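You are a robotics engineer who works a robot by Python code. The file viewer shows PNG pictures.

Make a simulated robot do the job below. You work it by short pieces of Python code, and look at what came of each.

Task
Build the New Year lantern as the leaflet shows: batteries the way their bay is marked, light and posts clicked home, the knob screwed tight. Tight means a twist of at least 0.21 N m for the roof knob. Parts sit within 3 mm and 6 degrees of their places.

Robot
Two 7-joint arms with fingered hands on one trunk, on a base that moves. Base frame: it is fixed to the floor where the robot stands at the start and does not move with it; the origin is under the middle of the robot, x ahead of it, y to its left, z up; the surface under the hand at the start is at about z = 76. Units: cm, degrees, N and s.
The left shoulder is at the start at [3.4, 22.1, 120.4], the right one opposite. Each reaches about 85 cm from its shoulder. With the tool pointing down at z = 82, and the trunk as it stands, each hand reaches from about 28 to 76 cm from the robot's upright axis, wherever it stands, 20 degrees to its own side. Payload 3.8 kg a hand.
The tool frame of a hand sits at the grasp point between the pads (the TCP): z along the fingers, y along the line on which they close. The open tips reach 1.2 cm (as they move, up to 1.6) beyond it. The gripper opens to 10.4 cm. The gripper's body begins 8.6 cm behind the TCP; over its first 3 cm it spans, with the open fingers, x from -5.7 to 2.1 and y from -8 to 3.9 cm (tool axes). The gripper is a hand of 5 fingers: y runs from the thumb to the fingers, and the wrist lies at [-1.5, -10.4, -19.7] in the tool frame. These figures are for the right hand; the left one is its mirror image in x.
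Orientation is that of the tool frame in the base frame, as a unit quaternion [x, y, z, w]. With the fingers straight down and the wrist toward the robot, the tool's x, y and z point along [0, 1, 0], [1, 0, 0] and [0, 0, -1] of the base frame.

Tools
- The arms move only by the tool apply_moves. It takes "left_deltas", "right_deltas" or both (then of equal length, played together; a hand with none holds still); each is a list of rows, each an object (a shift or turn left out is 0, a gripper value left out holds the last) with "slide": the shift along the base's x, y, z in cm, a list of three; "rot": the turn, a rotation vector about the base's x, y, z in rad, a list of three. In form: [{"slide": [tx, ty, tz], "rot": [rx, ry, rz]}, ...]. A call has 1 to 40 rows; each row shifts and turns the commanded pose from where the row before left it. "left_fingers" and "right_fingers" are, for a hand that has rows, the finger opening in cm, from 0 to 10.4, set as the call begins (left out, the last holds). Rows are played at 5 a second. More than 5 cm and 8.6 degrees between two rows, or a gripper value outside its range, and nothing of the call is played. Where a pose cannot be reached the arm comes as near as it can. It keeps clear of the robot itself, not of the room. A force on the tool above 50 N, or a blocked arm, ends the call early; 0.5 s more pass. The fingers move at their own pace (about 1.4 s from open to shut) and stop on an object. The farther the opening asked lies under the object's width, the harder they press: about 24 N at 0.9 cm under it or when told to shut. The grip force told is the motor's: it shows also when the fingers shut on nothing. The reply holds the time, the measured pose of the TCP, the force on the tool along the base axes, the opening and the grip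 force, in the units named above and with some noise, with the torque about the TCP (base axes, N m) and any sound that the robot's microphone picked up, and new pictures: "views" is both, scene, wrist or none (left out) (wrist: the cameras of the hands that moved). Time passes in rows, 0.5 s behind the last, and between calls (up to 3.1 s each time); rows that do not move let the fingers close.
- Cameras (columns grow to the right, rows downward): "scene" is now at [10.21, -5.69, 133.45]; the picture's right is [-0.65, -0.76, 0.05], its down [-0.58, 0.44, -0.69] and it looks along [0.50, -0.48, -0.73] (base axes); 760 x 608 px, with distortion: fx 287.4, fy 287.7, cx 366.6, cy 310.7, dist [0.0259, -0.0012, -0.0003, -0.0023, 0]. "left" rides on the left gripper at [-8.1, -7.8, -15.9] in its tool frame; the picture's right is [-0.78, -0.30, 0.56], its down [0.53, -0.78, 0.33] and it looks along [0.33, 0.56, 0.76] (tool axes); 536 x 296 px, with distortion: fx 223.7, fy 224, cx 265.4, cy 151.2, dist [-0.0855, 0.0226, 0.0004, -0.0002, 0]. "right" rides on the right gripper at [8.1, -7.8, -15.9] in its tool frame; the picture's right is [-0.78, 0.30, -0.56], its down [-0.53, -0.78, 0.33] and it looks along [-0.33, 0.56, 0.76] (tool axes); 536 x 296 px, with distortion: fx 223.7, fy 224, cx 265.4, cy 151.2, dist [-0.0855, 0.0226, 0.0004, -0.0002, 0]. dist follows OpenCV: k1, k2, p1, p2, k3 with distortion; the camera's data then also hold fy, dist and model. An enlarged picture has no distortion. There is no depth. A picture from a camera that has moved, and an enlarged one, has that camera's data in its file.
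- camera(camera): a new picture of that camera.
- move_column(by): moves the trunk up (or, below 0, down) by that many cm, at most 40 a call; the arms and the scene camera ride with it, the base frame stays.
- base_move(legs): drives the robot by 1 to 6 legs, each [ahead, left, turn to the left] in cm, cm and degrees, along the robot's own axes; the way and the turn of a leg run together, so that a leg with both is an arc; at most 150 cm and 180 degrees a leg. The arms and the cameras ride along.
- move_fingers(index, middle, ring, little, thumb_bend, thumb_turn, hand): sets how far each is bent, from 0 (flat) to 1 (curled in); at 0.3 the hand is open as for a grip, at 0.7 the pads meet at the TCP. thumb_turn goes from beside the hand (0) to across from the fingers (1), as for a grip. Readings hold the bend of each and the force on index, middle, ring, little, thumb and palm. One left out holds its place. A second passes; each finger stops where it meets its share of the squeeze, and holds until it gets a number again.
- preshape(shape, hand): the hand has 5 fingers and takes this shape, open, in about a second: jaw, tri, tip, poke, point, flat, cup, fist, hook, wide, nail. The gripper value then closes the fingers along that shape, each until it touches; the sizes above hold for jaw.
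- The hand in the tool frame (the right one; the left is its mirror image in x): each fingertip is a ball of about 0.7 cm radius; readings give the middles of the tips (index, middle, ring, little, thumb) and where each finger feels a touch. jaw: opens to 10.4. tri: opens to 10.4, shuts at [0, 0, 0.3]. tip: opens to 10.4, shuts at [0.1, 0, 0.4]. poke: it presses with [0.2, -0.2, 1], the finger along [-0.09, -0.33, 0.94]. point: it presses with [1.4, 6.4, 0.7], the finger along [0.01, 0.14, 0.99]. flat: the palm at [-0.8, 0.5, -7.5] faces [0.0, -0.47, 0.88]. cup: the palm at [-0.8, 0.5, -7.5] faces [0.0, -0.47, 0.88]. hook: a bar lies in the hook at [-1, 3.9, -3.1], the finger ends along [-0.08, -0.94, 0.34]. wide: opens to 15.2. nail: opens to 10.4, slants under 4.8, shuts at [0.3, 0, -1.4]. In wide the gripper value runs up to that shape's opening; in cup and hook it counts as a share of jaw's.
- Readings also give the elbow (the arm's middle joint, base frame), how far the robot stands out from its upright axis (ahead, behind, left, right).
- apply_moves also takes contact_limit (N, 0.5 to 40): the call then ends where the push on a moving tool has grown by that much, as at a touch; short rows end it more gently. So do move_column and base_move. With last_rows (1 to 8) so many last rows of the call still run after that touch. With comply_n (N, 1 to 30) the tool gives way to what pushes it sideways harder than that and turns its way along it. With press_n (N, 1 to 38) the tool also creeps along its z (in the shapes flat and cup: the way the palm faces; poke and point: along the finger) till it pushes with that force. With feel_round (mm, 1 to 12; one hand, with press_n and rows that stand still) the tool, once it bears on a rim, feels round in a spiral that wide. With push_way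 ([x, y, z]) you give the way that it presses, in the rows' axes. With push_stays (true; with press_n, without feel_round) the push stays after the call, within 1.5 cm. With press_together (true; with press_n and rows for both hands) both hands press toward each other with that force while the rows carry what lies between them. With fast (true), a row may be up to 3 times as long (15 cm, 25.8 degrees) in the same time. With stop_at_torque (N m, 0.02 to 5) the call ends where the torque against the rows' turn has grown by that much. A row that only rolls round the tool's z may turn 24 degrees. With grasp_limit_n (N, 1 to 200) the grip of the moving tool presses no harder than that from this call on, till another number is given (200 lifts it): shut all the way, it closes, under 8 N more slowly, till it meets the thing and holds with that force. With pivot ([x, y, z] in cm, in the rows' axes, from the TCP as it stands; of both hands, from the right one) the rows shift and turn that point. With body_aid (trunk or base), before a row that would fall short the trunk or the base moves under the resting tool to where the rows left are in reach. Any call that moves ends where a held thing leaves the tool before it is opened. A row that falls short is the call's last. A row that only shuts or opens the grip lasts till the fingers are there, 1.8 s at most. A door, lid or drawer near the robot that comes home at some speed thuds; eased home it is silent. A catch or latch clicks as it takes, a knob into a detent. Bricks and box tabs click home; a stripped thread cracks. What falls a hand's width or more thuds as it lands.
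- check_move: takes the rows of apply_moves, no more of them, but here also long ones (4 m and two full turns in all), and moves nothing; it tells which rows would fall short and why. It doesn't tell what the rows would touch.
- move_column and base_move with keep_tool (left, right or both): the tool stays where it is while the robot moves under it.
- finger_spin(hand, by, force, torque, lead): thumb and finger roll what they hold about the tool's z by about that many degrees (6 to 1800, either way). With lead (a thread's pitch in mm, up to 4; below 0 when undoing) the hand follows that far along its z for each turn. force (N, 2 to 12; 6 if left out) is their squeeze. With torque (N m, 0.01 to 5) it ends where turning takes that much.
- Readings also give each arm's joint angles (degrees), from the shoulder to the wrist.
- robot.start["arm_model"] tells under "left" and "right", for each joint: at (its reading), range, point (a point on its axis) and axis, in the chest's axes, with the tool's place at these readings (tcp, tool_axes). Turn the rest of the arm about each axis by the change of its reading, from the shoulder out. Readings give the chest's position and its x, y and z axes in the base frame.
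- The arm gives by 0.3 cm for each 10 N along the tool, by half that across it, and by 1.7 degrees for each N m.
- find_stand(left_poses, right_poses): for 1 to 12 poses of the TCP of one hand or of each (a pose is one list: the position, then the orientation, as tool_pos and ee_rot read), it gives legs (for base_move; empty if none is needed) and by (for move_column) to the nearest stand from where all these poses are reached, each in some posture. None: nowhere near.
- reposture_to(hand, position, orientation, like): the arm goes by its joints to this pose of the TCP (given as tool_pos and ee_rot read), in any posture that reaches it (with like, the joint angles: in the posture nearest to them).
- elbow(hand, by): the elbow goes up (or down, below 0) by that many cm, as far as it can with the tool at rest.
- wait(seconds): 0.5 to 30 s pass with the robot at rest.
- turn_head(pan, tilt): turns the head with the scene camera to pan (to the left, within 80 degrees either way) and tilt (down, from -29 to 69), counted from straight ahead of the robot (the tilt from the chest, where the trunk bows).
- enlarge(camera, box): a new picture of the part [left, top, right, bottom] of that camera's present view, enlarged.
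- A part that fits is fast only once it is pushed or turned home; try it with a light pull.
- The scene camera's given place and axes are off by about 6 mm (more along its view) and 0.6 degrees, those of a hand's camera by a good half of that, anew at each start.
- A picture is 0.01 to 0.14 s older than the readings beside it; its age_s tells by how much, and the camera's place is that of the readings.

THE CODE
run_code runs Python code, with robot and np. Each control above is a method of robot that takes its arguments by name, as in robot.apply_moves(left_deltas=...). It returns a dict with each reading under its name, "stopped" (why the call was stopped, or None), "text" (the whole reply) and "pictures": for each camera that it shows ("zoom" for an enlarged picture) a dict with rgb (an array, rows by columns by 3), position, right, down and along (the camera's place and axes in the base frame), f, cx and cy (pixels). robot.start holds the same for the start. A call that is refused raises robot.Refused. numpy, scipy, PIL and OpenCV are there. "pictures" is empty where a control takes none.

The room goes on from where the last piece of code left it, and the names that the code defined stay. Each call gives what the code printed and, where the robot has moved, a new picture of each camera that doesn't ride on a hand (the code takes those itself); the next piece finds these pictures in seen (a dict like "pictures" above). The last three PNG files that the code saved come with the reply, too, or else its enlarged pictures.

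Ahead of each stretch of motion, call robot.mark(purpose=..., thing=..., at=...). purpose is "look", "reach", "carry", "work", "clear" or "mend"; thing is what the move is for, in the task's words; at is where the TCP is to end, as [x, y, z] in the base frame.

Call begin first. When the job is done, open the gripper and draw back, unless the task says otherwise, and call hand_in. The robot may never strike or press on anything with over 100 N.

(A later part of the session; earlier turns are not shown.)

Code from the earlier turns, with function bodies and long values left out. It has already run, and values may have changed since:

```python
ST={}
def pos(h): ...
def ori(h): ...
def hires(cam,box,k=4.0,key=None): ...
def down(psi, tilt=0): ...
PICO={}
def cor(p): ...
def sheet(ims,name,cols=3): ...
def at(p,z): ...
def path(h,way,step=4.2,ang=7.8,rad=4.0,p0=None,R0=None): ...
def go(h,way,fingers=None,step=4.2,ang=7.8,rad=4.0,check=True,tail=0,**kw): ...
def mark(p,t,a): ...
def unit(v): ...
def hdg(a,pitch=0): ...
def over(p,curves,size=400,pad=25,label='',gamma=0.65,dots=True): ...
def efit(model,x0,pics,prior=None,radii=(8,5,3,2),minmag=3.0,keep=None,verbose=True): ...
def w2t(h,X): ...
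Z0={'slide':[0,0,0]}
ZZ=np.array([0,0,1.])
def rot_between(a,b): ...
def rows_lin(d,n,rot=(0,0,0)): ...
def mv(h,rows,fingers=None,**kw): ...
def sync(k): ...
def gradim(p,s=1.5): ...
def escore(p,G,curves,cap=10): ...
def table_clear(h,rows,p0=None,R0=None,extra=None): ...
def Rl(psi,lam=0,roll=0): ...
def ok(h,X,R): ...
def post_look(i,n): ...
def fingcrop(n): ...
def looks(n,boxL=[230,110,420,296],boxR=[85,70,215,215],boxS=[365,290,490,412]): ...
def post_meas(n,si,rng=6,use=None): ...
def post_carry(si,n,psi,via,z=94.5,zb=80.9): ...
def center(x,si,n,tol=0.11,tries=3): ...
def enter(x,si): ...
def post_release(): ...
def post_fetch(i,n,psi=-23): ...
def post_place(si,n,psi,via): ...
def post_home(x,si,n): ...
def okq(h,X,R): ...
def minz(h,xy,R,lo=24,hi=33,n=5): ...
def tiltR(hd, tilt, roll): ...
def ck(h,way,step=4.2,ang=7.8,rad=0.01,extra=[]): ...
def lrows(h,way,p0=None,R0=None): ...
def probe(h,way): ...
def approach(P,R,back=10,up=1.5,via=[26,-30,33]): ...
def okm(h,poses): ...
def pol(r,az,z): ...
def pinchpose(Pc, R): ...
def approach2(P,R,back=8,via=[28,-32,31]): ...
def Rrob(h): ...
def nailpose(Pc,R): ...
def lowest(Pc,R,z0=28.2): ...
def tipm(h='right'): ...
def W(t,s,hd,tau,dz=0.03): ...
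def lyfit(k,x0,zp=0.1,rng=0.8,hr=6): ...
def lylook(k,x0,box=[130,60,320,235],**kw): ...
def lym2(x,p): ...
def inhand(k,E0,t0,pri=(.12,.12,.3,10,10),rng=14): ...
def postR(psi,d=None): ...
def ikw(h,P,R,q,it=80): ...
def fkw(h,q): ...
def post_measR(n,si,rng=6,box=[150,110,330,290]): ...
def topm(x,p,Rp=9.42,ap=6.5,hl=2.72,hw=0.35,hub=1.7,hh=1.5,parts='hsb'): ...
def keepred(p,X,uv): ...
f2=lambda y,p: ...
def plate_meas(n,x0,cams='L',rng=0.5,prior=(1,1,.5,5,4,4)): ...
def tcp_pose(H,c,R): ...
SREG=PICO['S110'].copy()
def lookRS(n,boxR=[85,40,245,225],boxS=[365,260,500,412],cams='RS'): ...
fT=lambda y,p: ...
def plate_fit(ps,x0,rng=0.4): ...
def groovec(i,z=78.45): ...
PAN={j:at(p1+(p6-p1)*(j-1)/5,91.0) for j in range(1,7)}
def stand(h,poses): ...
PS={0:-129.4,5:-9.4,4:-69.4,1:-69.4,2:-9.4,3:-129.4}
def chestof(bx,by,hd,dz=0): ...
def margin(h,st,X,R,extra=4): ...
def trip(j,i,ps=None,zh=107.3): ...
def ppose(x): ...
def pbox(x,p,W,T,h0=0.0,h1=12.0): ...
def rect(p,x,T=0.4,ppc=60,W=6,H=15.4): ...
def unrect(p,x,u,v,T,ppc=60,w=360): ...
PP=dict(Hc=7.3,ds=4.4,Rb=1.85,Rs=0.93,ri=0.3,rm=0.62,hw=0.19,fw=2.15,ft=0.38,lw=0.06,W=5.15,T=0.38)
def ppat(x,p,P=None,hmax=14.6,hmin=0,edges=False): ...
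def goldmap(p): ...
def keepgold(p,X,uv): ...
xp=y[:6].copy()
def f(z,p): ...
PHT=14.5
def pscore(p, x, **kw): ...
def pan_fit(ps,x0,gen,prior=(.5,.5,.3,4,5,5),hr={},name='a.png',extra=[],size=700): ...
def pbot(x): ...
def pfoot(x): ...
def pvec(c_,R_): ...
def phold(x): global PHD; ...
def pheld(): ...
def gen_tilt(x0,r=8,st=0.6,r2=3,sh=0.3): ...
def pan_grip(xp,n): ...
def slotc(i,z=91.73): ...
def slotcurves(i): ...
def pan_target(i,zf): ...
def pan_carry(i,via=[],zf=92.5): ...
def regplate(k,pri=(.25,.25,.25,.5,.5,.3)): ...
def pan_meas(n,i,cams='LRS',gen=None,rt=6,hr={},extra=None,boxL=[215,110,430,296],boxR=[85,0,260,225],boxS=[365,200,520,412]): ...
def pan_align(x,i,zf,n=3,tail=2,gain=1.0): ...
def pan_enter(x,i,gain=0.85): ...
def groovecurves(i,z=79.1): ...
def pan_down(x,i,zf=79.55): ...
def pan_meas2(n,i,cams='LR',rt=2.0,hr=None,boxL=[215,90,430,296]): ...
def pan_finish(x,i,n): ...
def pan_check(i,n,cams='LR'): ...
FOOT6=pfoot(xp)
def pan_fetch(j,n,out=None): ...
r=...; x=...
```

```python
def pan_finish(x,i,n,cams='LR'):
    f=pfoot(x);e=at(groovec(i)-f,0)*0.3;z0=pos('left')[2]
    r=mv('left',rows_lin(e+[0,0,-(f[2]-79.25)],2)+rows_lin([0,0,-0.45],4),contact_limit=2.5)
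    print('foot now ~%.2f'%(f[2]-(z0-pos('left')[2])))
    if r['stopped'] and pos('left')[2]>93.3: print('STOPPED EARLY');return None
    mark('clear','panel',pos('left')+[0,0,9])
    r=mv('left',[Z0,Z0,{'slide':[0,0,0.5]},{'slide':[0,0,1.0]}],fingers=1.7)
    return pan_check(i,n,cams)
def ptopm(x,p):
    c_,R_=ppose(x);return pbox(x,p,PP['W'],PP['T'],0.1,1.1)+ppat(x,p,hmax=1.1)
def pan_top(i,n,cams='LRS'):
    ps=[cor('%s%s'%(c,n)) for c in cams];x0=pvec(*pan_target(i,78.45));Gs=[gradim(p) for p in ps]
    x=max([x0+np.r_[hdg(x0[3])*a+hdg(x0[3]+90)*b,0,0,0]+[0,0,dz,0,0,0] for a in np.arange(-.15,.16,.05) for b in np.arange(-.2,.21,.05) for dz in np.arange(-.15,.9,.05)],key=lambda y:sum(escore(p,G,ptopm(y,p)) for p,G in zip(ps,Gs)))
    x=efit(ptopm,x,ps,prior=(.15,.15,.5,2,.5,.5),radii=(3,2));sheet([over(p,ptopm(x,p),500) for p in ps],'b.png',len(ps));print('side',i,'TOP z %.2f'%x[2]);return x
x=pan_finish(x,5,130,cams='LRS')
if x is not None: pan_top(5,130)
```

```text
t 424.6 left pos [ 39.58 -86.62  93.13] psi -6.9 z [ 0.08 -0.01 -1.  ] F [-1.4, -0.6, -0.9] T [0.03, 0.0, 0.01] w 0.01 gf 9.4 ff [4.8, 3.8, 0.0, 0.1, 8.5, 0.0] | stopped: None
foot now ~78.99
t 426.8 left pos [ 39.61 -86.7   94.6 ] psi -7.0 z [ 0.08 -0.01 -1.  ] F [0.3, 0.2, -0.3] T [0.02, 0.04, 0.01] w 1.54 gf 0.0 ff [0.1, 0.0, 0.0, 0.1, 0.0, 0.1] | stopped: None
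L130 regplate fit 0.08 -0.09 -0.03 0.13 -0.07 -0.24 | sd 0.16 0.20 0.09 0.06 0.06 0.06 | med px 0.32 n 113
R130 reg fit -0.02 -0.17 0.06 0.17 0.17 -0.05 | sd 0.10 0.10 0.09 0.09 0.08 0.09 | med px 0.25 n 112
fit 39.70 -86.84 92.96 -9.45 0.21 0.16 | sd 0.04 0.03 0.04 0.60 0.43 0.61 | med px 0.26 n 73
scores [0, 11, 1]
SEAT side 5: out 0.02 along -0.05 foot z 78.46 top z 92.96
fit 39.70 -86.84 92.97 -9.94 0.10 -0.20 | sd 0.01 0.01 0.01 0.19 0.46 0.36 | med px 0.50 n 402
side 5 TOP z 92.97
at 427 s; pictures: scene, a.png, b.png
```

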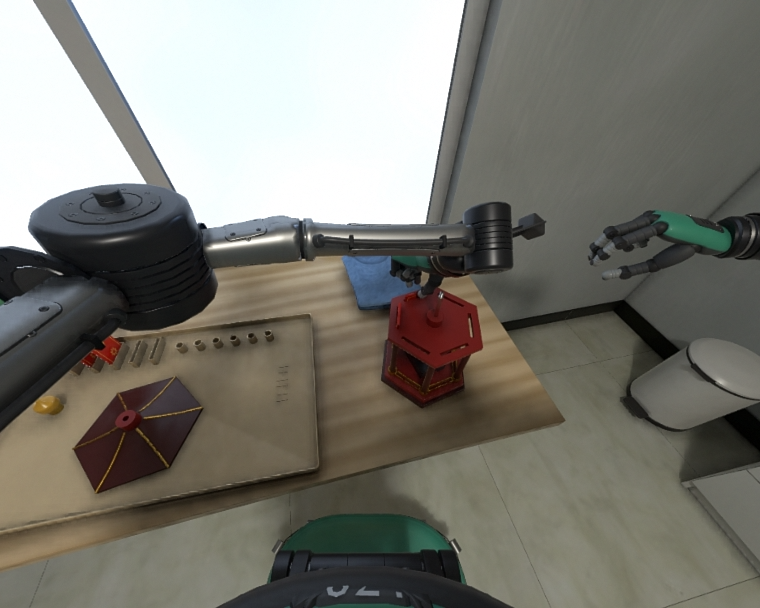

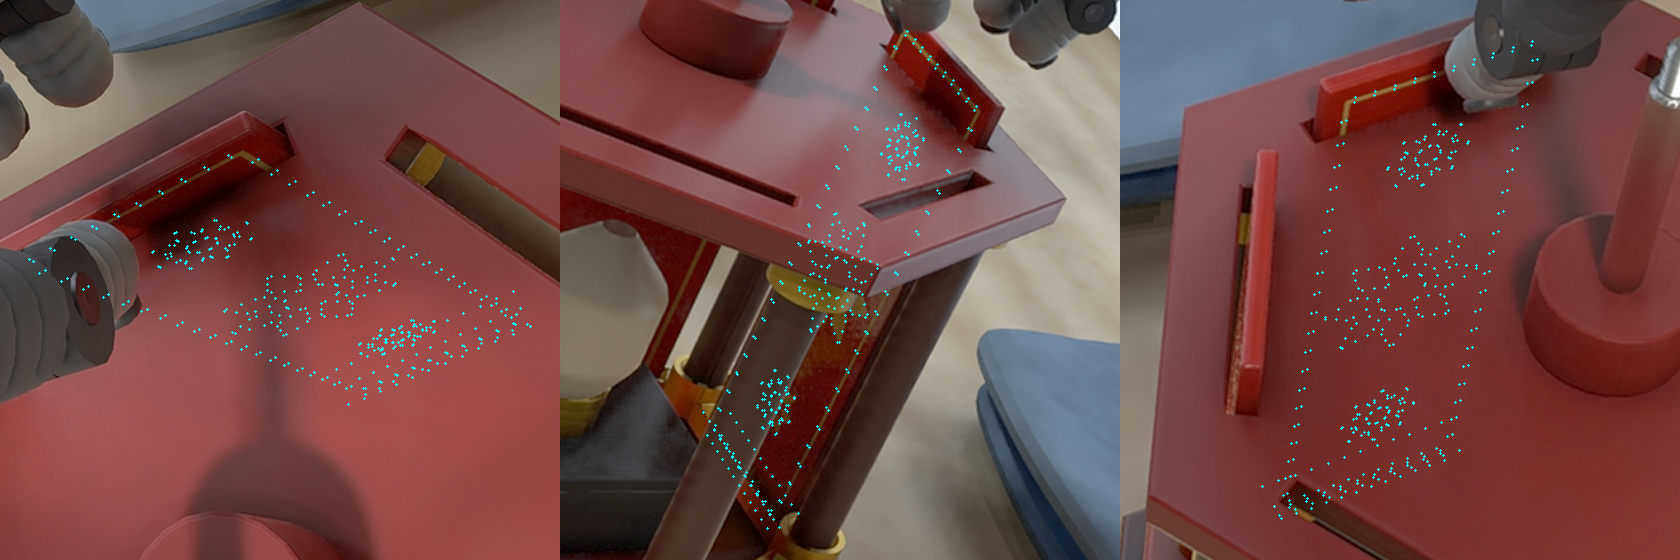

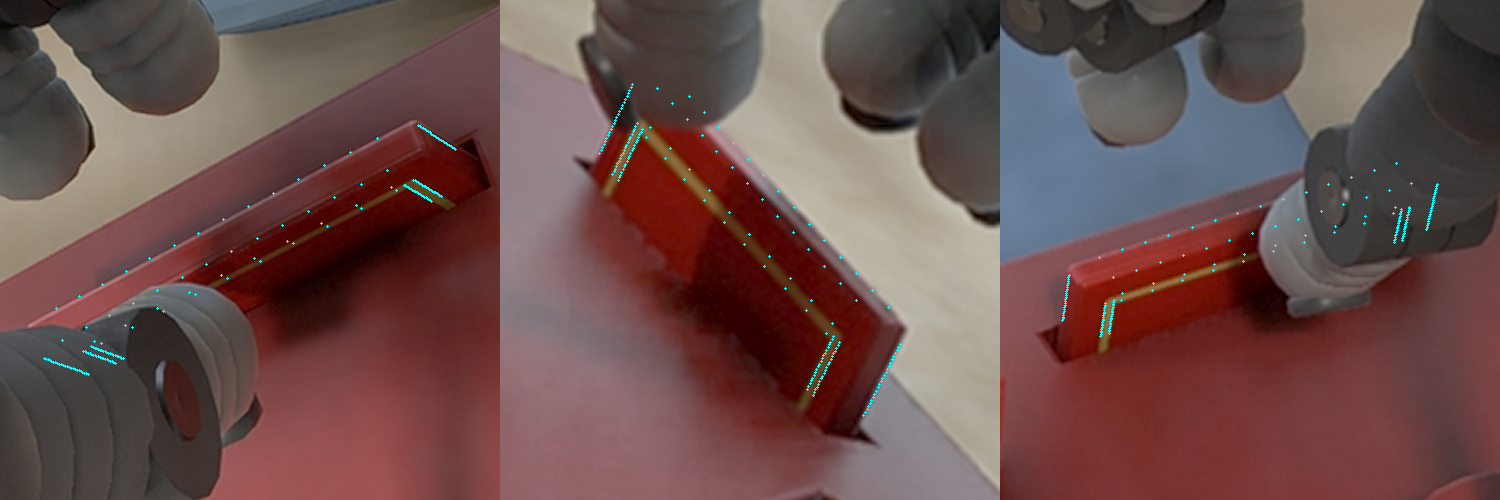

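```python
x=pan_fetch(4,131,out=hdg(0)*3)
assert np.abs(w2t('left',x[:3])[:2]).max()<1.2
x=pan_grip(x,132)
```

```text
t 431.1 left pos [ 70.04 -30.29  93.19] psi 67.3 z [-0.01  0.   -1.  ] F [-0.8, -0.3, 0.1] T [0.0, 0.02, 0.04] w 1.54 gf 0.0 ff [0.0, 0.0, 0.0, 0.0, 0.1, 0.0] | stopped: None
fit 70.13 -29.92 91.05 67.06 3.01 -0.14 | sd 0.01 0.01 0.01 0.18 0.07 0.08 | med px 0.28 n 537
scores [23, 62]
top in tool [0.01 0.3  2.36]
t 432.6 left pos [ 70.08 -30.    90.75] psi 67.3 z [-0.01  0.   -1.  ] F [0.2, 0.1, -0.4] T [-0.01, 0.01, -0.01] w 1.54 gf 0.0 ff [0.0, 0.0, 0.0, 0.0, 0.1, 0.0] | stopped: None
t 434.3 left pos [ 70.08 -29.97  90.77] psi 67.4 z [-0.01  0.   -1.  ] F [-0.8, -0.3, 0.7] T [0.02, 0.04, 0.03] w 0.01 gf 9.1 ff [4.9, 3.6, 0.0, 0.0, 8.6, 0.0] | stopped: None
[[-0.89, 0.19, 0.41], [0.86, 0.21, 0.31], None, None, [-0.05, -0.19, 0.42]] [[-0.91, 0.63, 0.48], [0.88, 0.64, 0.36], [2.48, -0.68, -6.19], [3.67, -0.76, -6.8], [0.01, -0.82, 0.26]]
fit 70.11 -29.84 91.08 66.69 2.86 -0.54 | sd 0.02 0.04 0.07 0.21 0.09 0.10 | med px 0.01 n 282
scores [55]
top in tool [ 0.09 -0.02 -0.3 ] foot in tool [-0.12 -0.77 14.18] normal [-0.01  1.    0.05]
at 434 s; pictures: scene, b.png, a.png
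```

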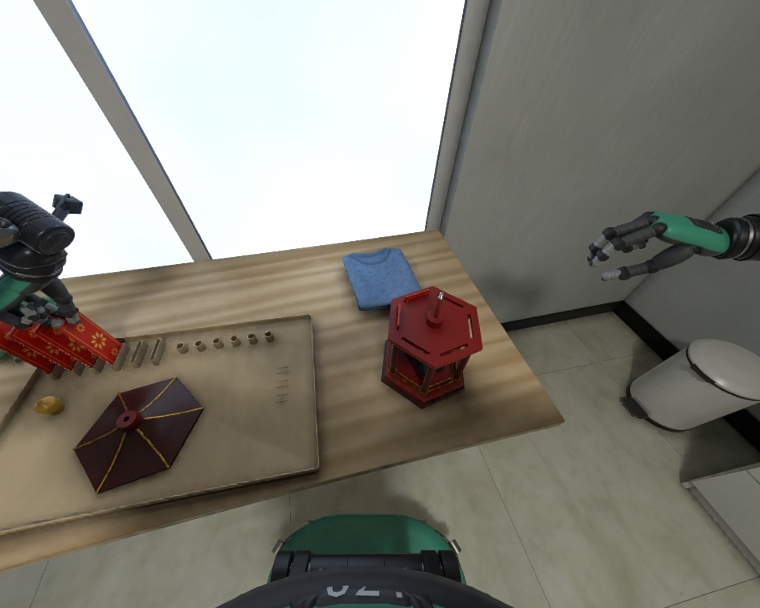

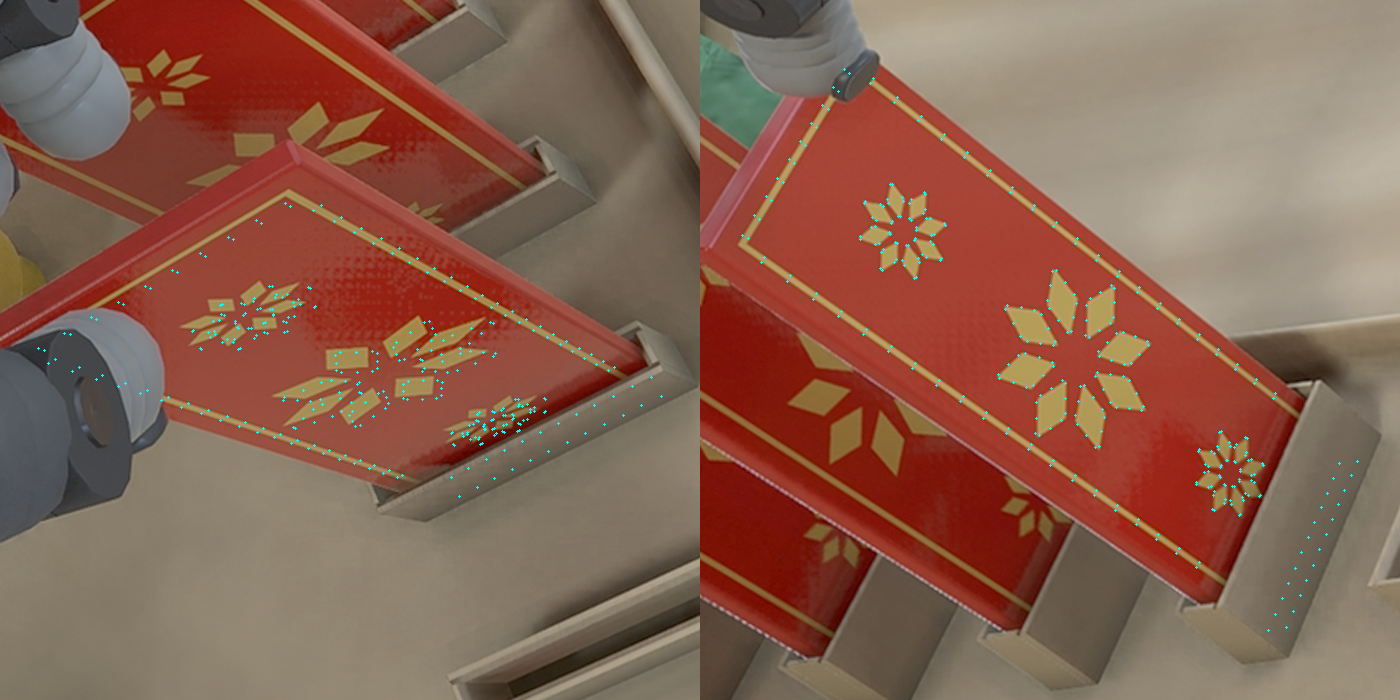

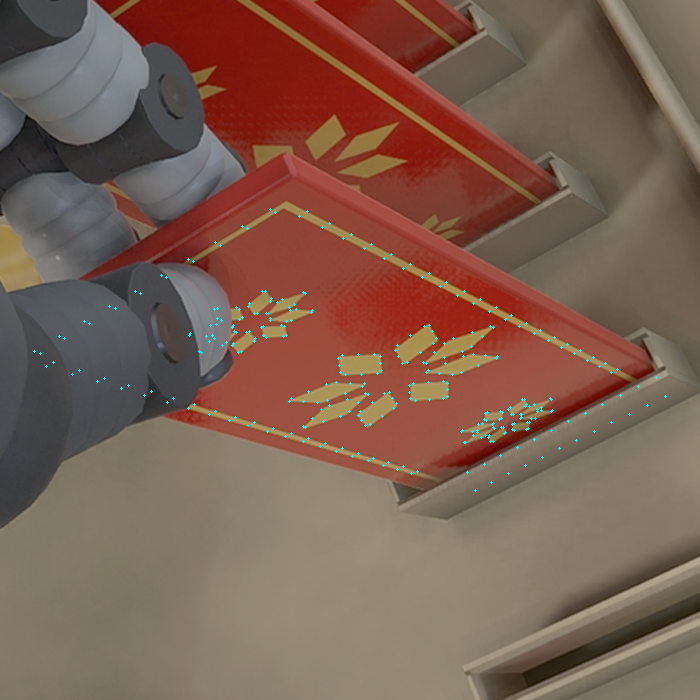

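```python
def settle():
    global PHD
    n=PHD[1].apply([1,0,0]);PHD=(PHD[0],rot_between(n,unit([-0.05,1,0.078]))*PHD[1])
settle()
pan_carry(4,via=[[43,-83],[40,-92]])
x=pan_meas(133,4,cams='LRS')
r=pan_align(x,4,92.0)
x=pan_meas(134,4,cams='LRS',rt=1.2)
```

```text
t 440.4 left pos [ 35.17 -91.95 106.61] psi -66.9 z [ 0.04 -0.06 -1.  ] F [0.0, 0.1, -0.3] T [0.0, -0.02, -0.05] w 0.01 gf 8.8 ff [4.9, 3.7, 0.1, 0.0, 8.7, 0.1] | stopped: None
[[-0.97, 0.24, 0.34], [0.93, 0.21, 0.3], None, None, [0.08, -0.21, 0.41]] [105.1, 7.5, -92.0, 86.9, 68.1, -62.2, 52.3]
L133 regplate fit 0.04 -0.02 -0.10 0.11 -0.08 -0.05 | sd 0.21 0.21 0.09 0.11 0.12 0.07 | med px 0.56 n 154
R133 reg fit -0.03 -0.15 0.07 0.20 0.17 -0.04 | sd 0.10 0.11 0.09 0.09 0.08 0.09 | med px 0.27 n 117
fit 35.40 -92.04 106.80 -69.20 -1.14 -2.05 | sd 0.01 0.01 0.01 0.16 0.05 0.06 | med px 0.25 n 627
scores [54, 2, 70]
top in tool [ 0.08 -0.01 -0.31] foot in tool [-0.61 -0.8  14.15] normal [-0.04  1.    0.05]
foot-slot: out 0.45 along -0.77 z 92.32 | yaw 0.28 tilt -1.14 -2.05
t 441.6 left pos [ 35.51 -91.73 106.38] psi -67.1 z [ 0.07 -0.04 -1.  ] F [0.0, -0.3, -0.8] T [0.0, 0.04, 0.0] w 0.01 gf 8.7 ff [4.9, 3.7, 0.0, 0.1, 8.6, 0.0] | stopped: None
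L134 regplate fit -0.01 -0.01 -0.03 0.08 -0.24 -0.06 | sd 0.20 0.21 0.09 0.10 0.11 0.07 | med px 0.26 n 148
R134 reg fit -0.03 -0.15 0.07 0.20 0.18 -0.04 | sd 0.10 0.10 0.09 0.08 0.08 0.09 | med px 0.25 n 123
fit 35.63 -91.72 106.56 -69.08 -0.14 -0.14 | sd 0.01 0.01 0.01 0.17 0.06 0.07 | med px 0.26 n 638
scores [52, 3, 69]
top in tool [ 0.09 -0.01 -0.3 ] foot in tool [-0.61 -0.81 14.16] normal [-0.04  1.    0.05]
foot-slot: out -0.03 along 0.05 z 92.06 | yaw 0.40 tilt -0.14 -0.14
at 442 s; pictures: scene, a.png
```

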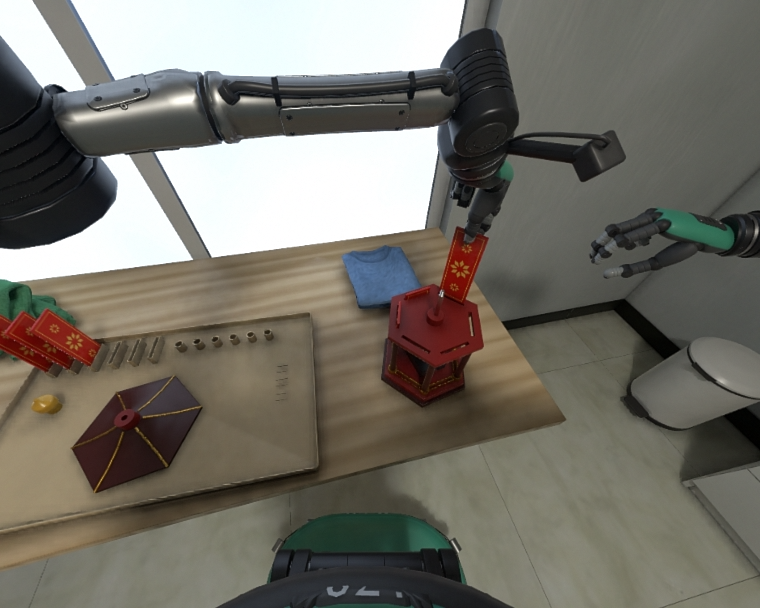

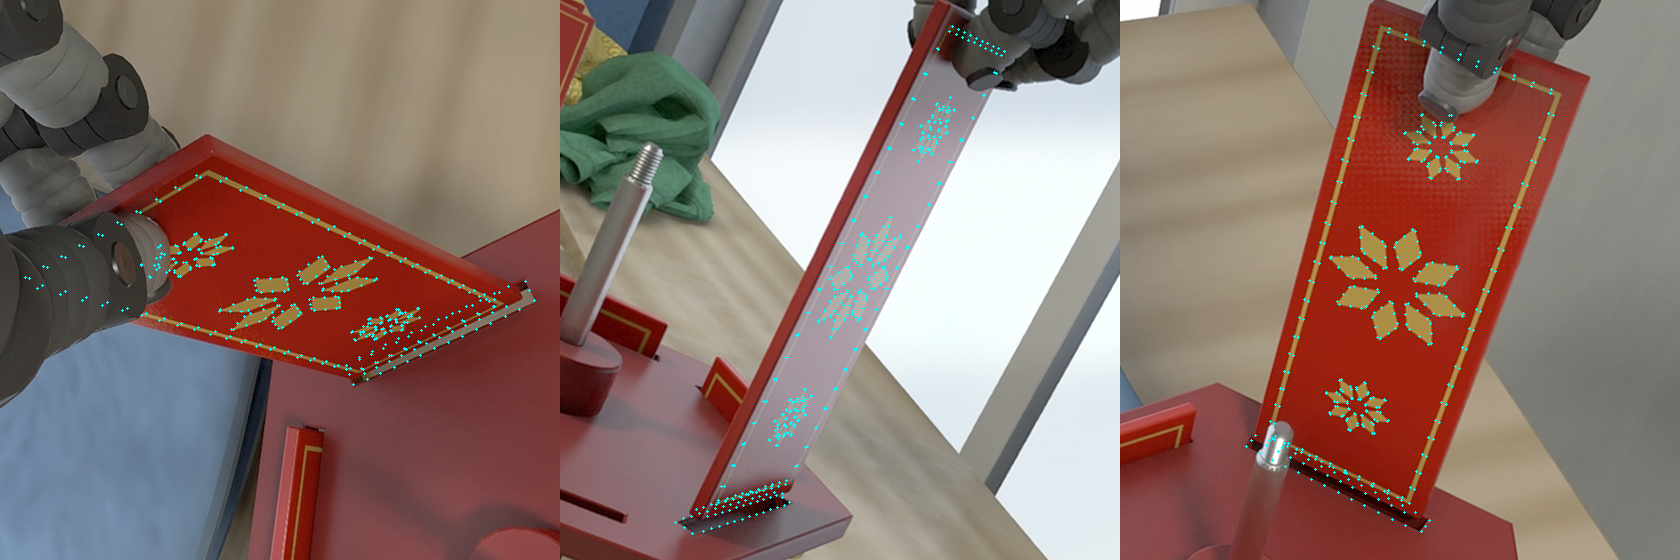

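```python
r=pan_enter(x,4)
if not r['stopped']:
    x=pan_meas(135,4,cams='LRS',rt=1.2,hr={'left':dict(hmax=13.2),'right':dict(hmax=13.2),'scene':dict(hmax=13.2)})
    assert pfoot(x)[2]<91.4
    r=pan_down(x,4)
    x=pan_meas2(136,4,cams='LR',rt=0.4,hr={'left':dict(hmax=2.4)})
    p=cor('R136');over(p,pbox(x,p,5.09,0.38,7,14.5)[2:]+[pbot(x)]+groovecurves(4),900).save('b.png')
```

```text
t 443.6 left pos [ 35.53 -91.84 104.98] psi -67.1 z [ 0.06 -0.04 -1.  ] F [-1.2, 0.9, -0.5] T [0.02, -0.03, -0.01] w 0.01 gf 9.0 ff [5.4, 3.4, 0.0, 0.0, 8.7, 0.0] | stopped: None
L135 regplate fit 0.04 -0.03 -0.15 0.17 -0.05 -0.15 | sd 0.20 0.20 0.08 0.10 0.10 0.07 | med px 0.26 n 153
R135 reg fit -0.03 -0.16 0.06 0.18 0.18 -0.05 | sd 0.10 0.11 0.09 0.09 0.09 0.09 | med px 0.25 n 113
fit 35.58 -91.82 105.28 -71.77 0.00 -0.32 | sd 0.01 0.01 0.01 0.15 0.06 0.07 | med px 0.25 n 599
scores [51, 2, 65]
top in tool [ 0.06 -0.03 -0.27] foot in tool [-0.65 -0.88 14.19] normal [-0.08  1.    0.05]
foot-slot: out 0.01 along -0.08 z 90.78 | yaw -2.29 tilt 0.00 -0.32
t 448.5 left pos [ 35.43 -91.72  93.86] psi -65.1 z [ 0.07 -0.03 -1.  ] F [-0.1, -0.2, -0.8] T [0.0, -0.03, 0.03] w 0.01 gf 8.6 ff [5.3, 3.4, 0.1, 0.0, 8.7, 0.0] | stopped: None
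L136 regplate fit 0.13 -0.17 -0.09 0.07 -0.25 -0.24 | sd 0.19 0.19 0.09 0.05 0.06 0.06 | med px 0.38 n 102
R136 reg fit -0.01 -0.16 0.05 0.18 0.17 -0.05 | sd 0.10 0.11 0.09 0.09 0.09 0.10 | med px 0.31 n 111
fit 35.47 -91.78 94.09 -70.20 -0.33 -0.31 | sd 0.01 0.01 0.02 0.29 0.12 0.21 | med px 0.24 n 267
scores [4, 34]
top in tool [ 0.08 -0.05 -0.29] foot in tool [-0.8  -0.87 14.17] normal [-0.09  0.99  0.05]
foot-groove: out 0.09 along -0.14 z 79.59 | in slot out -0.04 along -0.10 | yaw -0.80
at 449 s; pictures: scene, a.png, b.png
```

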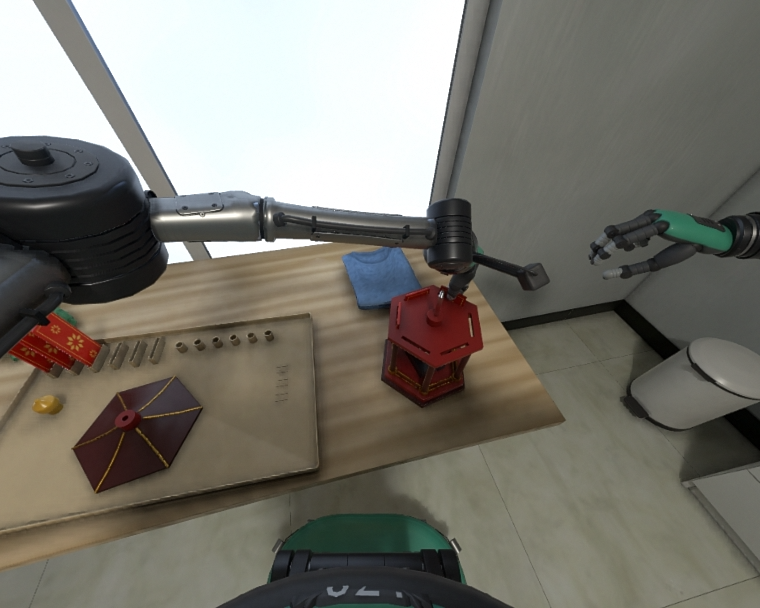

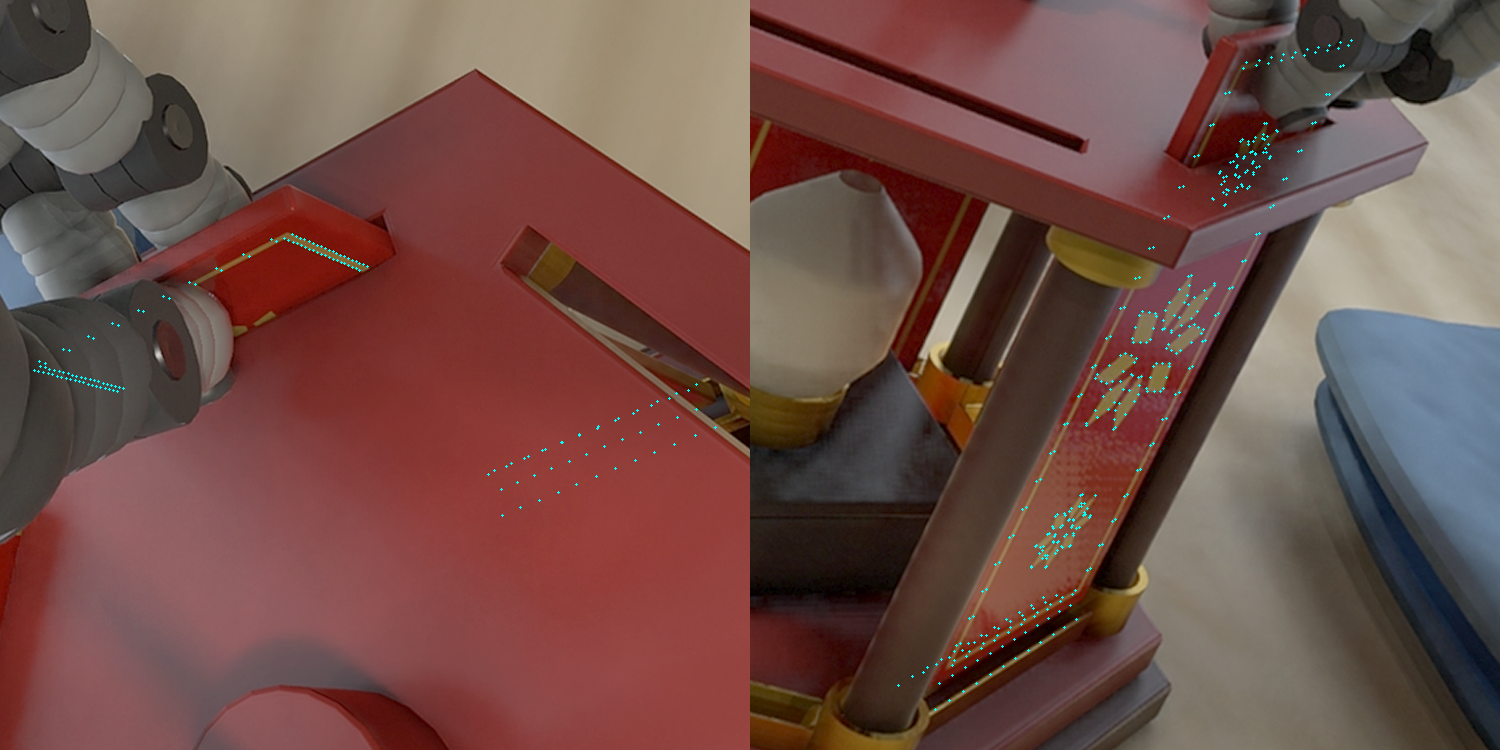

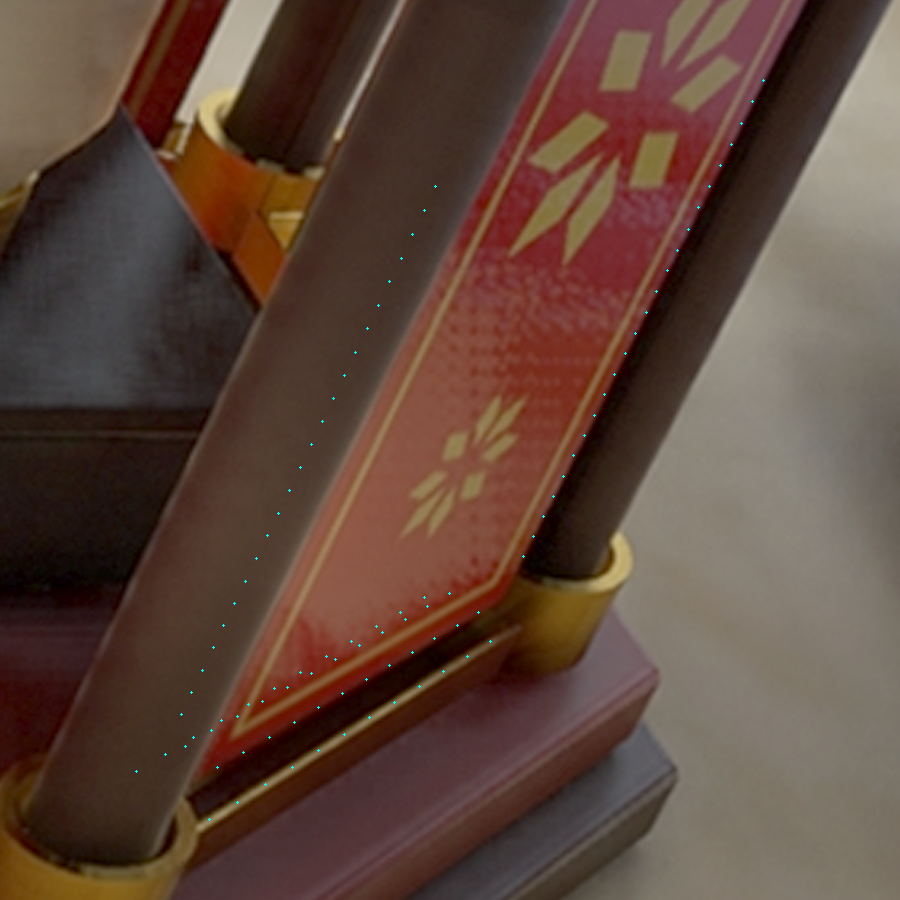

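```python
def pan_finish(x,i,n,cams='LR'):
    f=pfoot(x);e=at(groovec(i)-f,0)*0.55;z0=pos('left')[2]
    r=mv('left',rows_lin(e+[0,0,-(f[2]-79.25)],2)+rows_lin([0,0,-0.47],4),contact_limit=2.5)
    print('foot now ~%.2f'%(f[2]-(z0-pos('left')[2])))
    if r['stopped'] and pos('left')[2]>93.3: print('STOPPED EARLY');return None
    mark('clear','panel',pos('left')+[0,0,9])
    r=mv('left',[Z0,Z0,{'slide':[0,0,0.5]},{'slide':[0,0,1.0]}],fingers=1.7)
    return pan_check(i,n,cams)
x=pan_finish(x,4,137,cams='LR')
if x is not None: pan_top(4,137,'LR')
```

```text
t 450.0 left pos [ 35.52 -91.73  93.06] psi -65.2 z [ 0.07 -0.04 -1.  ] F [0.4, -0.6, 0.7] T [0.01, 0.01, -0.02] w 0.01 gf 8.7 ff [6.0, 3.2, 0.0, 0.1, 10.3, 0.0] | stopped: None
foot now ~78.85
t 452.1 left pos [ 35.43 -91.71  94.6 ] psi -65.1 z [ 0.07 -0.04 -1.  ] F [0.4, -0.5, 0.4] T [0.01, 0.0, 0.03] w 1.73 gf 0.2 ff [0.0, 0.1, 0.0, 0.0, 0.0, 0.0] | stopped: None
L137 regplate fit 0.02 -0.03 0.01 0.07 -0.14 -0.06 | sd 0.16 0.17 0.07 0.05 0.05 0.05 | med px 0.19 n 117
R137 reg fit -0.01 -0.15 0.05 0.18 0.17 -0.04 | sd 0.10 0.11 0.09 0.09 0.08 0.09 | med px 0.31 n 115
fit 35.47 -91.83 92.97 -70.93 0.10 -0.09 | sd 0.03 0.02 0.02 0.25 0.10 0.25 | med px 0.25 n 249
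scores [2, 35]
SEAT side 4: out 0.02 along -0.10 foot z 78.47 top z 92.97
fit 35.47 -91.84 92.96 -70.87 -0.03 0.11 | sd 0.01 0.01 0.01 0.12 0.41 0.38 | med px 0.50 n 334
side 4 TOP z 92.96
at 452 s; pictures: scene, a.png, b.png
```

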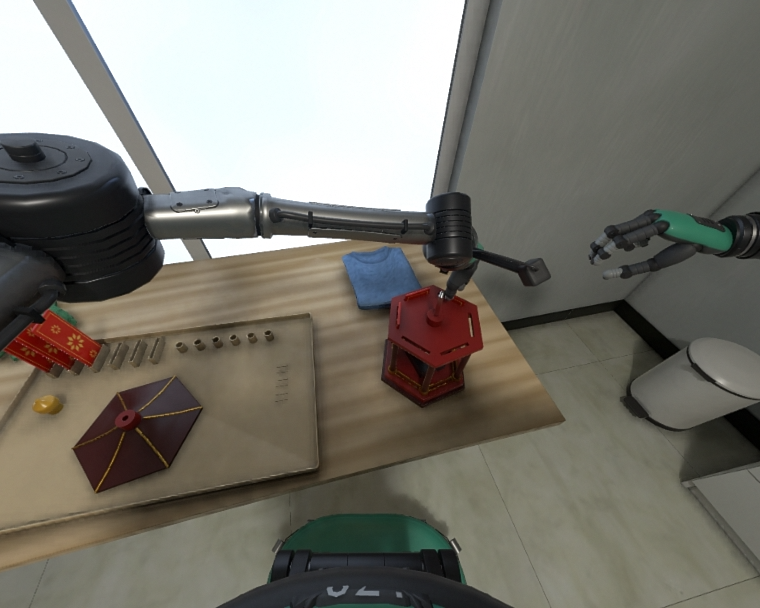

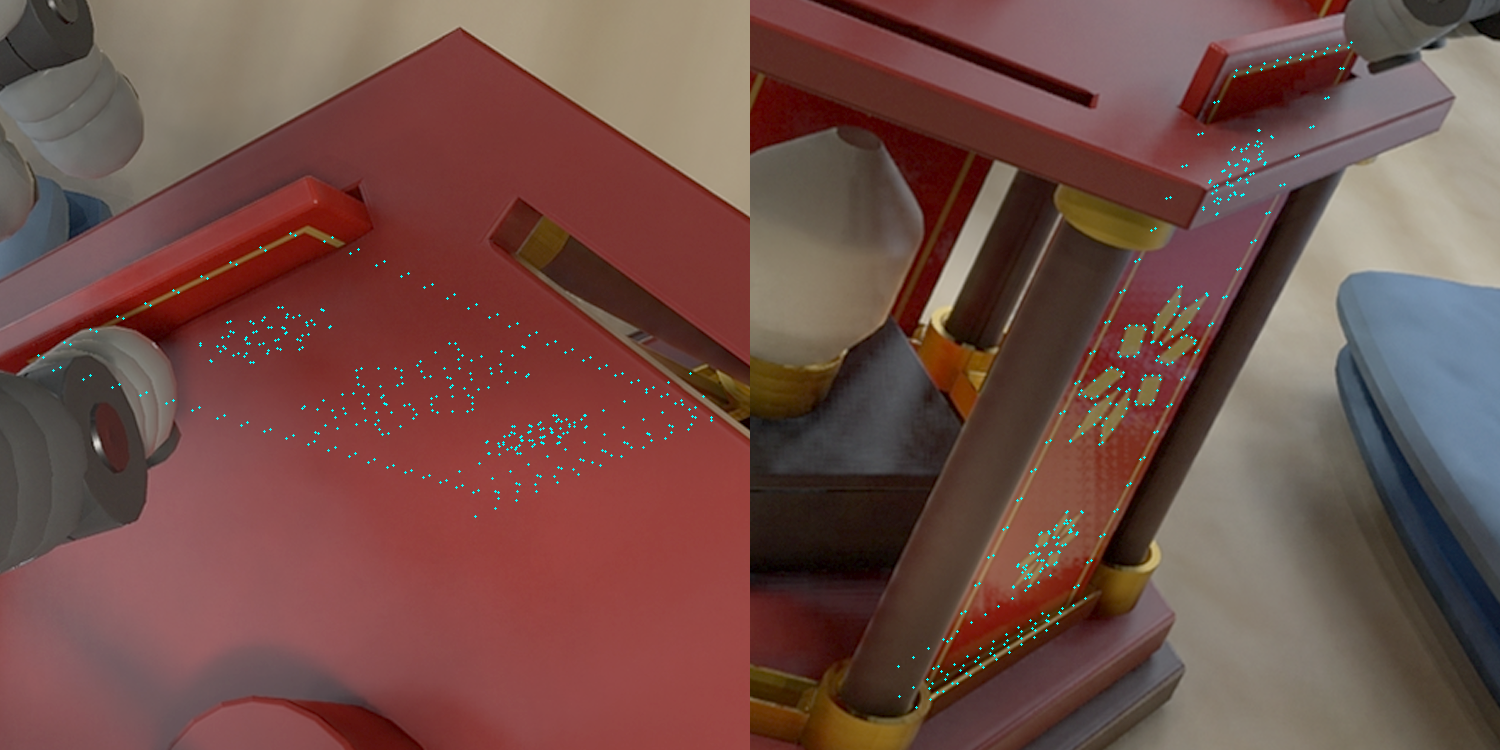

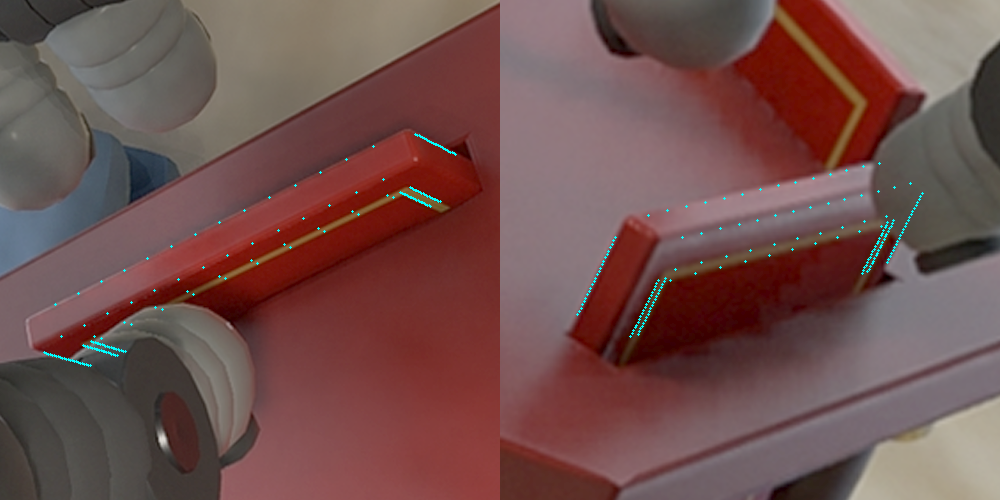

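```python
def pan_fetch(j,n,out=None):
    F=FOOT6+(PAN[j]-PAN[6]);G=at(F+hdg(67)*0.6,93.2)
    mark('reach','panel',at(G,90.8));p=pos('left');y_=ori('left').apply([0,1,0]);ps0=np.degrees(np.arctan2(y_[1],y_[0]));d=67-ps0
    first=[(at(p,102.8),None)] if out is None else [(at(p,97.5)+out,None)]
    way=first+[(np.array([48,-67,102.]),down(ps0+d*0.33)),(np.array([60,-49,98.]),down(ps0+d*0.72)),(at(G,95.8),down(67)),(G,None)]
    r=go('left',way,rad=3.5)
    hires('left',[200,90,430,296],5,'L%s'%n);sync('L%s'%n)
    gen=[np.r_[F+hdg(67)*(b+PHT*np.sin(np.radians(t)))+hdg(157)*a+[0,0,PHT+dz],67.3,t,0] for t in np.arange(-4,4.1,.4) for a in np.arange(-.4,.41,.1) for b in (-.2,-.1,0,.1,.2) for dz in (-.15,0,.15)]
    x0=np.r_[F+[0,0,PHT],67.3,0,0]
    x=pan_fit([cor('L%s'%n)],x0,gen,prior=(1,1,.12,3,5,2),hr={'left':dict(hmax=12.3)},name='b.png');print('top in tool',w2t('left',x[:3]));return x
x=pan_fetch(3,138)
assert np.abs(w2t('left',x[:3])[:2]).max()<1.4 and 2.0<w2t('left',x[:3])[2]<2.6
x=pan_grip(x,139)
```

```text
t 457.5 left pos [ 71.43 -26.34  93.23] psi 67.0 z [-0.01 -0.01 -1.  ] F [-0.6, 0.0, 0.4] T [0.0, -0.04, 0.0] w 1.73 gf 0.1 ff [0.1, 0.0, 0.1, 0.1, 0.1, 0.0] | stopped: None
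fit 71.57 -26.35 91.01 67.06 3.06 -0.17 | sd 0.02 0.05 0.08 0.22 0.09 0.10 | med px 0.01 n 308
scores [60]
top in tool [-0.09  0.03  2.19]
t 458.9 left pos [ 71.49 -26.44  90.77] psi 67.0 z [-0.01 -0.01 -1.  ] F [0.0, 0.4, -0.6] T [0.0, 0.0, 0.0] w 1.73 gf 0.0 ff [0.1, 0.0, 0.1, 0.0, 0.0, 0.0] | stopped: None
t 460.7 left pos [ 71.48 -26.45  90.77] psi 67.0 z [-0.01 -0.01 -1.  ] F [0.8, -0.3, 0.6] T [0.04, -0.01, -0.02] w 0.08 gf 8.9 ff [3.4, 4.0, 0.1, 0.0, 7.3, 0.0] | stopped: None
[[-0.94, -0.1, 0.38], [0.9, -0.02, 0.39], None, None, [-0.05, -0.53, 0.33]] [[-0.94, 0.34, 0.32], [0.92, 0.42, 0.35], [2.48, -0.72, -6.29], [3.59, -0.66, -7.0], [0.03, -0.97, 0.24]]
fit 71.36 -26.61 91.00 67.30 1.94 0.10 | sd 0.02 0.04 0.08 0.21 0.09 0.10 | med px 0.22 n 278
scores [55]
top in tool [ 0.15 -0.3  -0.18] foot in tool [ 0.11 -0.7  14.31] normal [0.   1.   0.03]
at 461 s; pictures: scene, b.png, a.png
```

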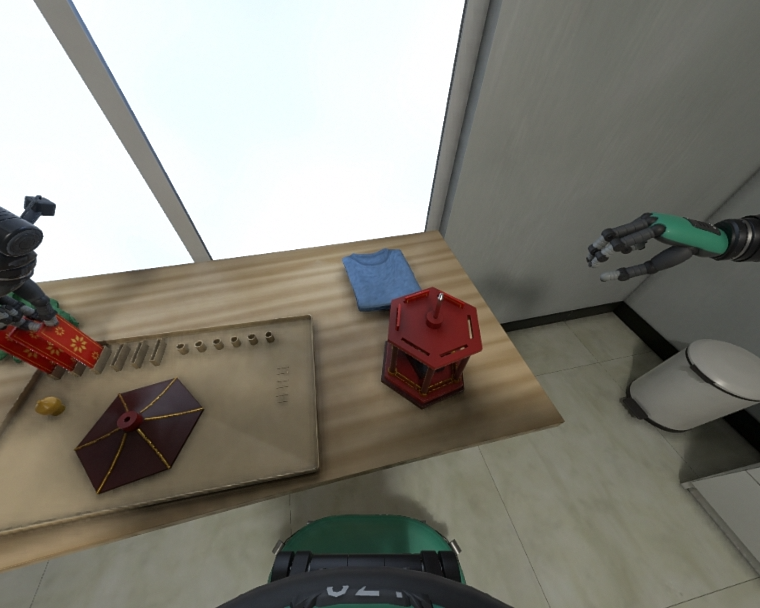

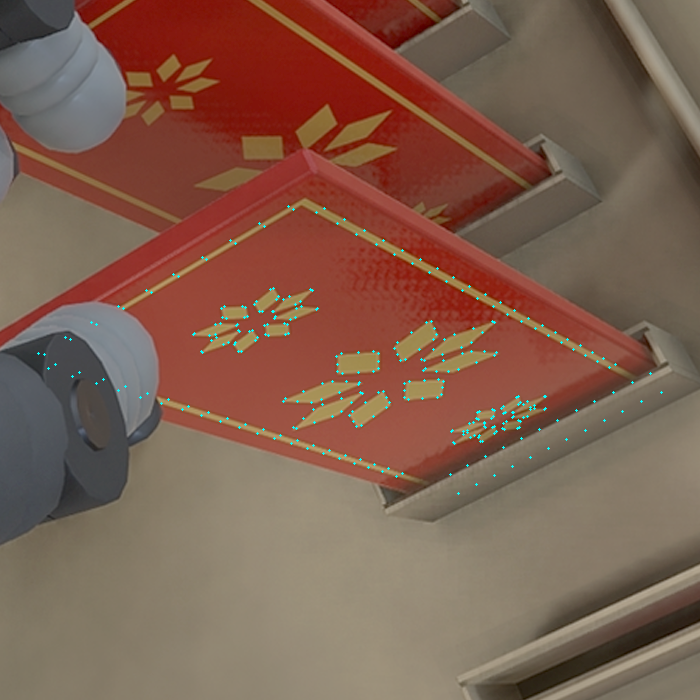

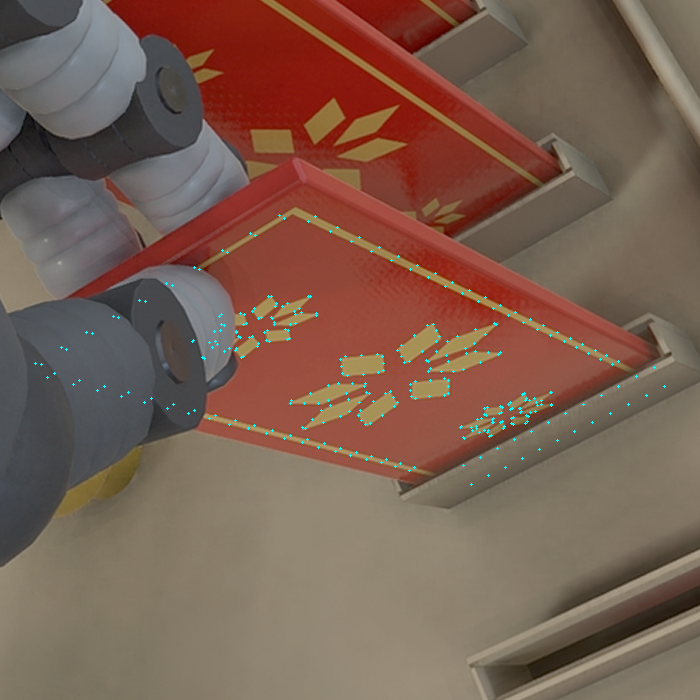

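```python
import inspect
print(PS, pos('left'), ori('left'))
print([ (i,slotc(i)) for i in range(6)])
```

```text
{0: -129.4, 5: -9.4, 4: -69.4, 1: -69.4, 2: -9.4, 3: -129.4} [ 71.61 -26.4   90.82] Rotation.from_matrix(array([[-0.92,  0.39, -0.01],
                            [ 0.39,  0.92, -0.  ],
                            [ 0.  , -0.01, -1.  ]]))
[(0, array([ 37.43, -80.72,  91.73])), (1, array([ 31.03, -79.65,  91.73])), (2, array([ 26.9 , -84.66,  91.73])), (3, array([ 29.17, -90.74,  91.73])), (4, array([ 35.57, -91.81,  91.73])), (5, array([ 39.7 , -86.8 ,  91.73]))]
at 461 s; pictures: none, as the robot has not moved
```

```python
settle()
i=3
Pt,Rt=tcp_pose(PHD,*pan_target(i,92.5));p=pos('left');up=ppose(pheld())[1].apply(ZZ);d=PS[i]-67
print(Pt,d,up)
way=[(p+up*2.4,None),(p+up*4.5+hdg(-113)*2.5,None),(np.array([57,-52,102.]),down(67+d*0.36)),(np.array([44,-68,108.2]),down(67+d*0.68)),(np.array([30.5,-76,108.2]),down(67+d*.86)),(np.array([25.8,-85,108.2]),down(67+d*.96)),(at(Pt,Pt[2]+0.9),Rt),(Pt,None)]
rows=path('left',way,3.8,7.5,4);print(len(rows))
P=p+np.cumsum([r['slide'] for r in rows],0);print(np.round(np.c_[P,np.hypot(P[:,0]-33.3,P[:,1]+85.7)],1)[-18:])
mark('carry','panel',at(Pt,93))
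r=go('left',way,step=3.8,ang=7.5,rad=4,tail=1);print(ST['left_touch'],ST['left_joint angles'])
if not r['stopped']: x=pan_meas(140,3,cams='LR')
```

```text
[ 28.87 -90.9  106.84] -196.4 [0.04 0.08 1.  ]
30
[[ 54.5 -55.1 103.2  37.2]
 [ 52.9 -57.  103.9  34.7]
 [ 51.4 -58.9 104.7  32.3]
 [ 49.8 -60.8 105.4  29.9]
 [ 48.3 -62.7 106.2  27.4]
 [ 46.7 -64.6 106.9  25. ]
 [ 45.1 -66.6 107.6  22.5]
 [ 43.1 -68.4 108.1  19.9]
 [ 40.4 -70.1 108.2  17.2]
 [ 37.6 -71.8 108.2  14.5]
 [ 34.7 -73.5 108.2  12.3]
 [ 32.  -75.3 108.2  10.5]
 [ 29.7 -77.9 108.2   8.6]
 [ 27.8 -81.1 108.2   7.1]
 [ 26.6 -84.5 108.2   6.8]
 [ 27.3 -87.8 108.    6.4]
 [ 28.7 -90.5 107.8   6.7]
 [ 28.9 -90.9 106.8   6.8]]
t 467.2 left pos [ 28.91 -90.83 106.87] psi -126.5 z [-0.04 -0.06 -1.  ] F [-0.1, 0.3, 0.8] T [0.02, -0.04, 0.02] w 0.17 gf 9.2 ff [3.6, 3.5, 0.0, 0.0, 7.0, 0.0] | stopped: None
[[-0.8, -0.12, 0.33], [0.92, -0.05, 0.33], None, None, [-0.02, -0.48, 0.37]] [96.5, 6.0, -83.2, 75.6, 108.4, -59.9, -28.5]
L140 regplate fit 0.03 -0.03 -0.14 0.03 -0.12 -0.11 | sd 0.22 0.20 0.10 0.12 0.12 0.07 | med px 0.52 n 146
R140 reg fit -0.09 -0.07 0.03 0.13 0.05 -0.12 | sd 0.10 0.11 0.09 0.09 0.09 0.10 | med px 0.27 n 108
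fit 29.15 -90.78 106.97 -126.68 -0.31 -1.95 | sd 0.01 0.01 0.00 0.17 0.06 0.05 | med px 0.25 n 616
scores [57, 79]
top in tool [ 0.19 -0.3  -0.26] foot in tool [-0.29 -1.3  14.19] normal [-0.    1.    0.07]
foot-slot: out 0.15 along -0.49 z 92.48 | yaw 2.80 tilt -0.31 -1.95
at 467 s; pictures: scene, a.png
```

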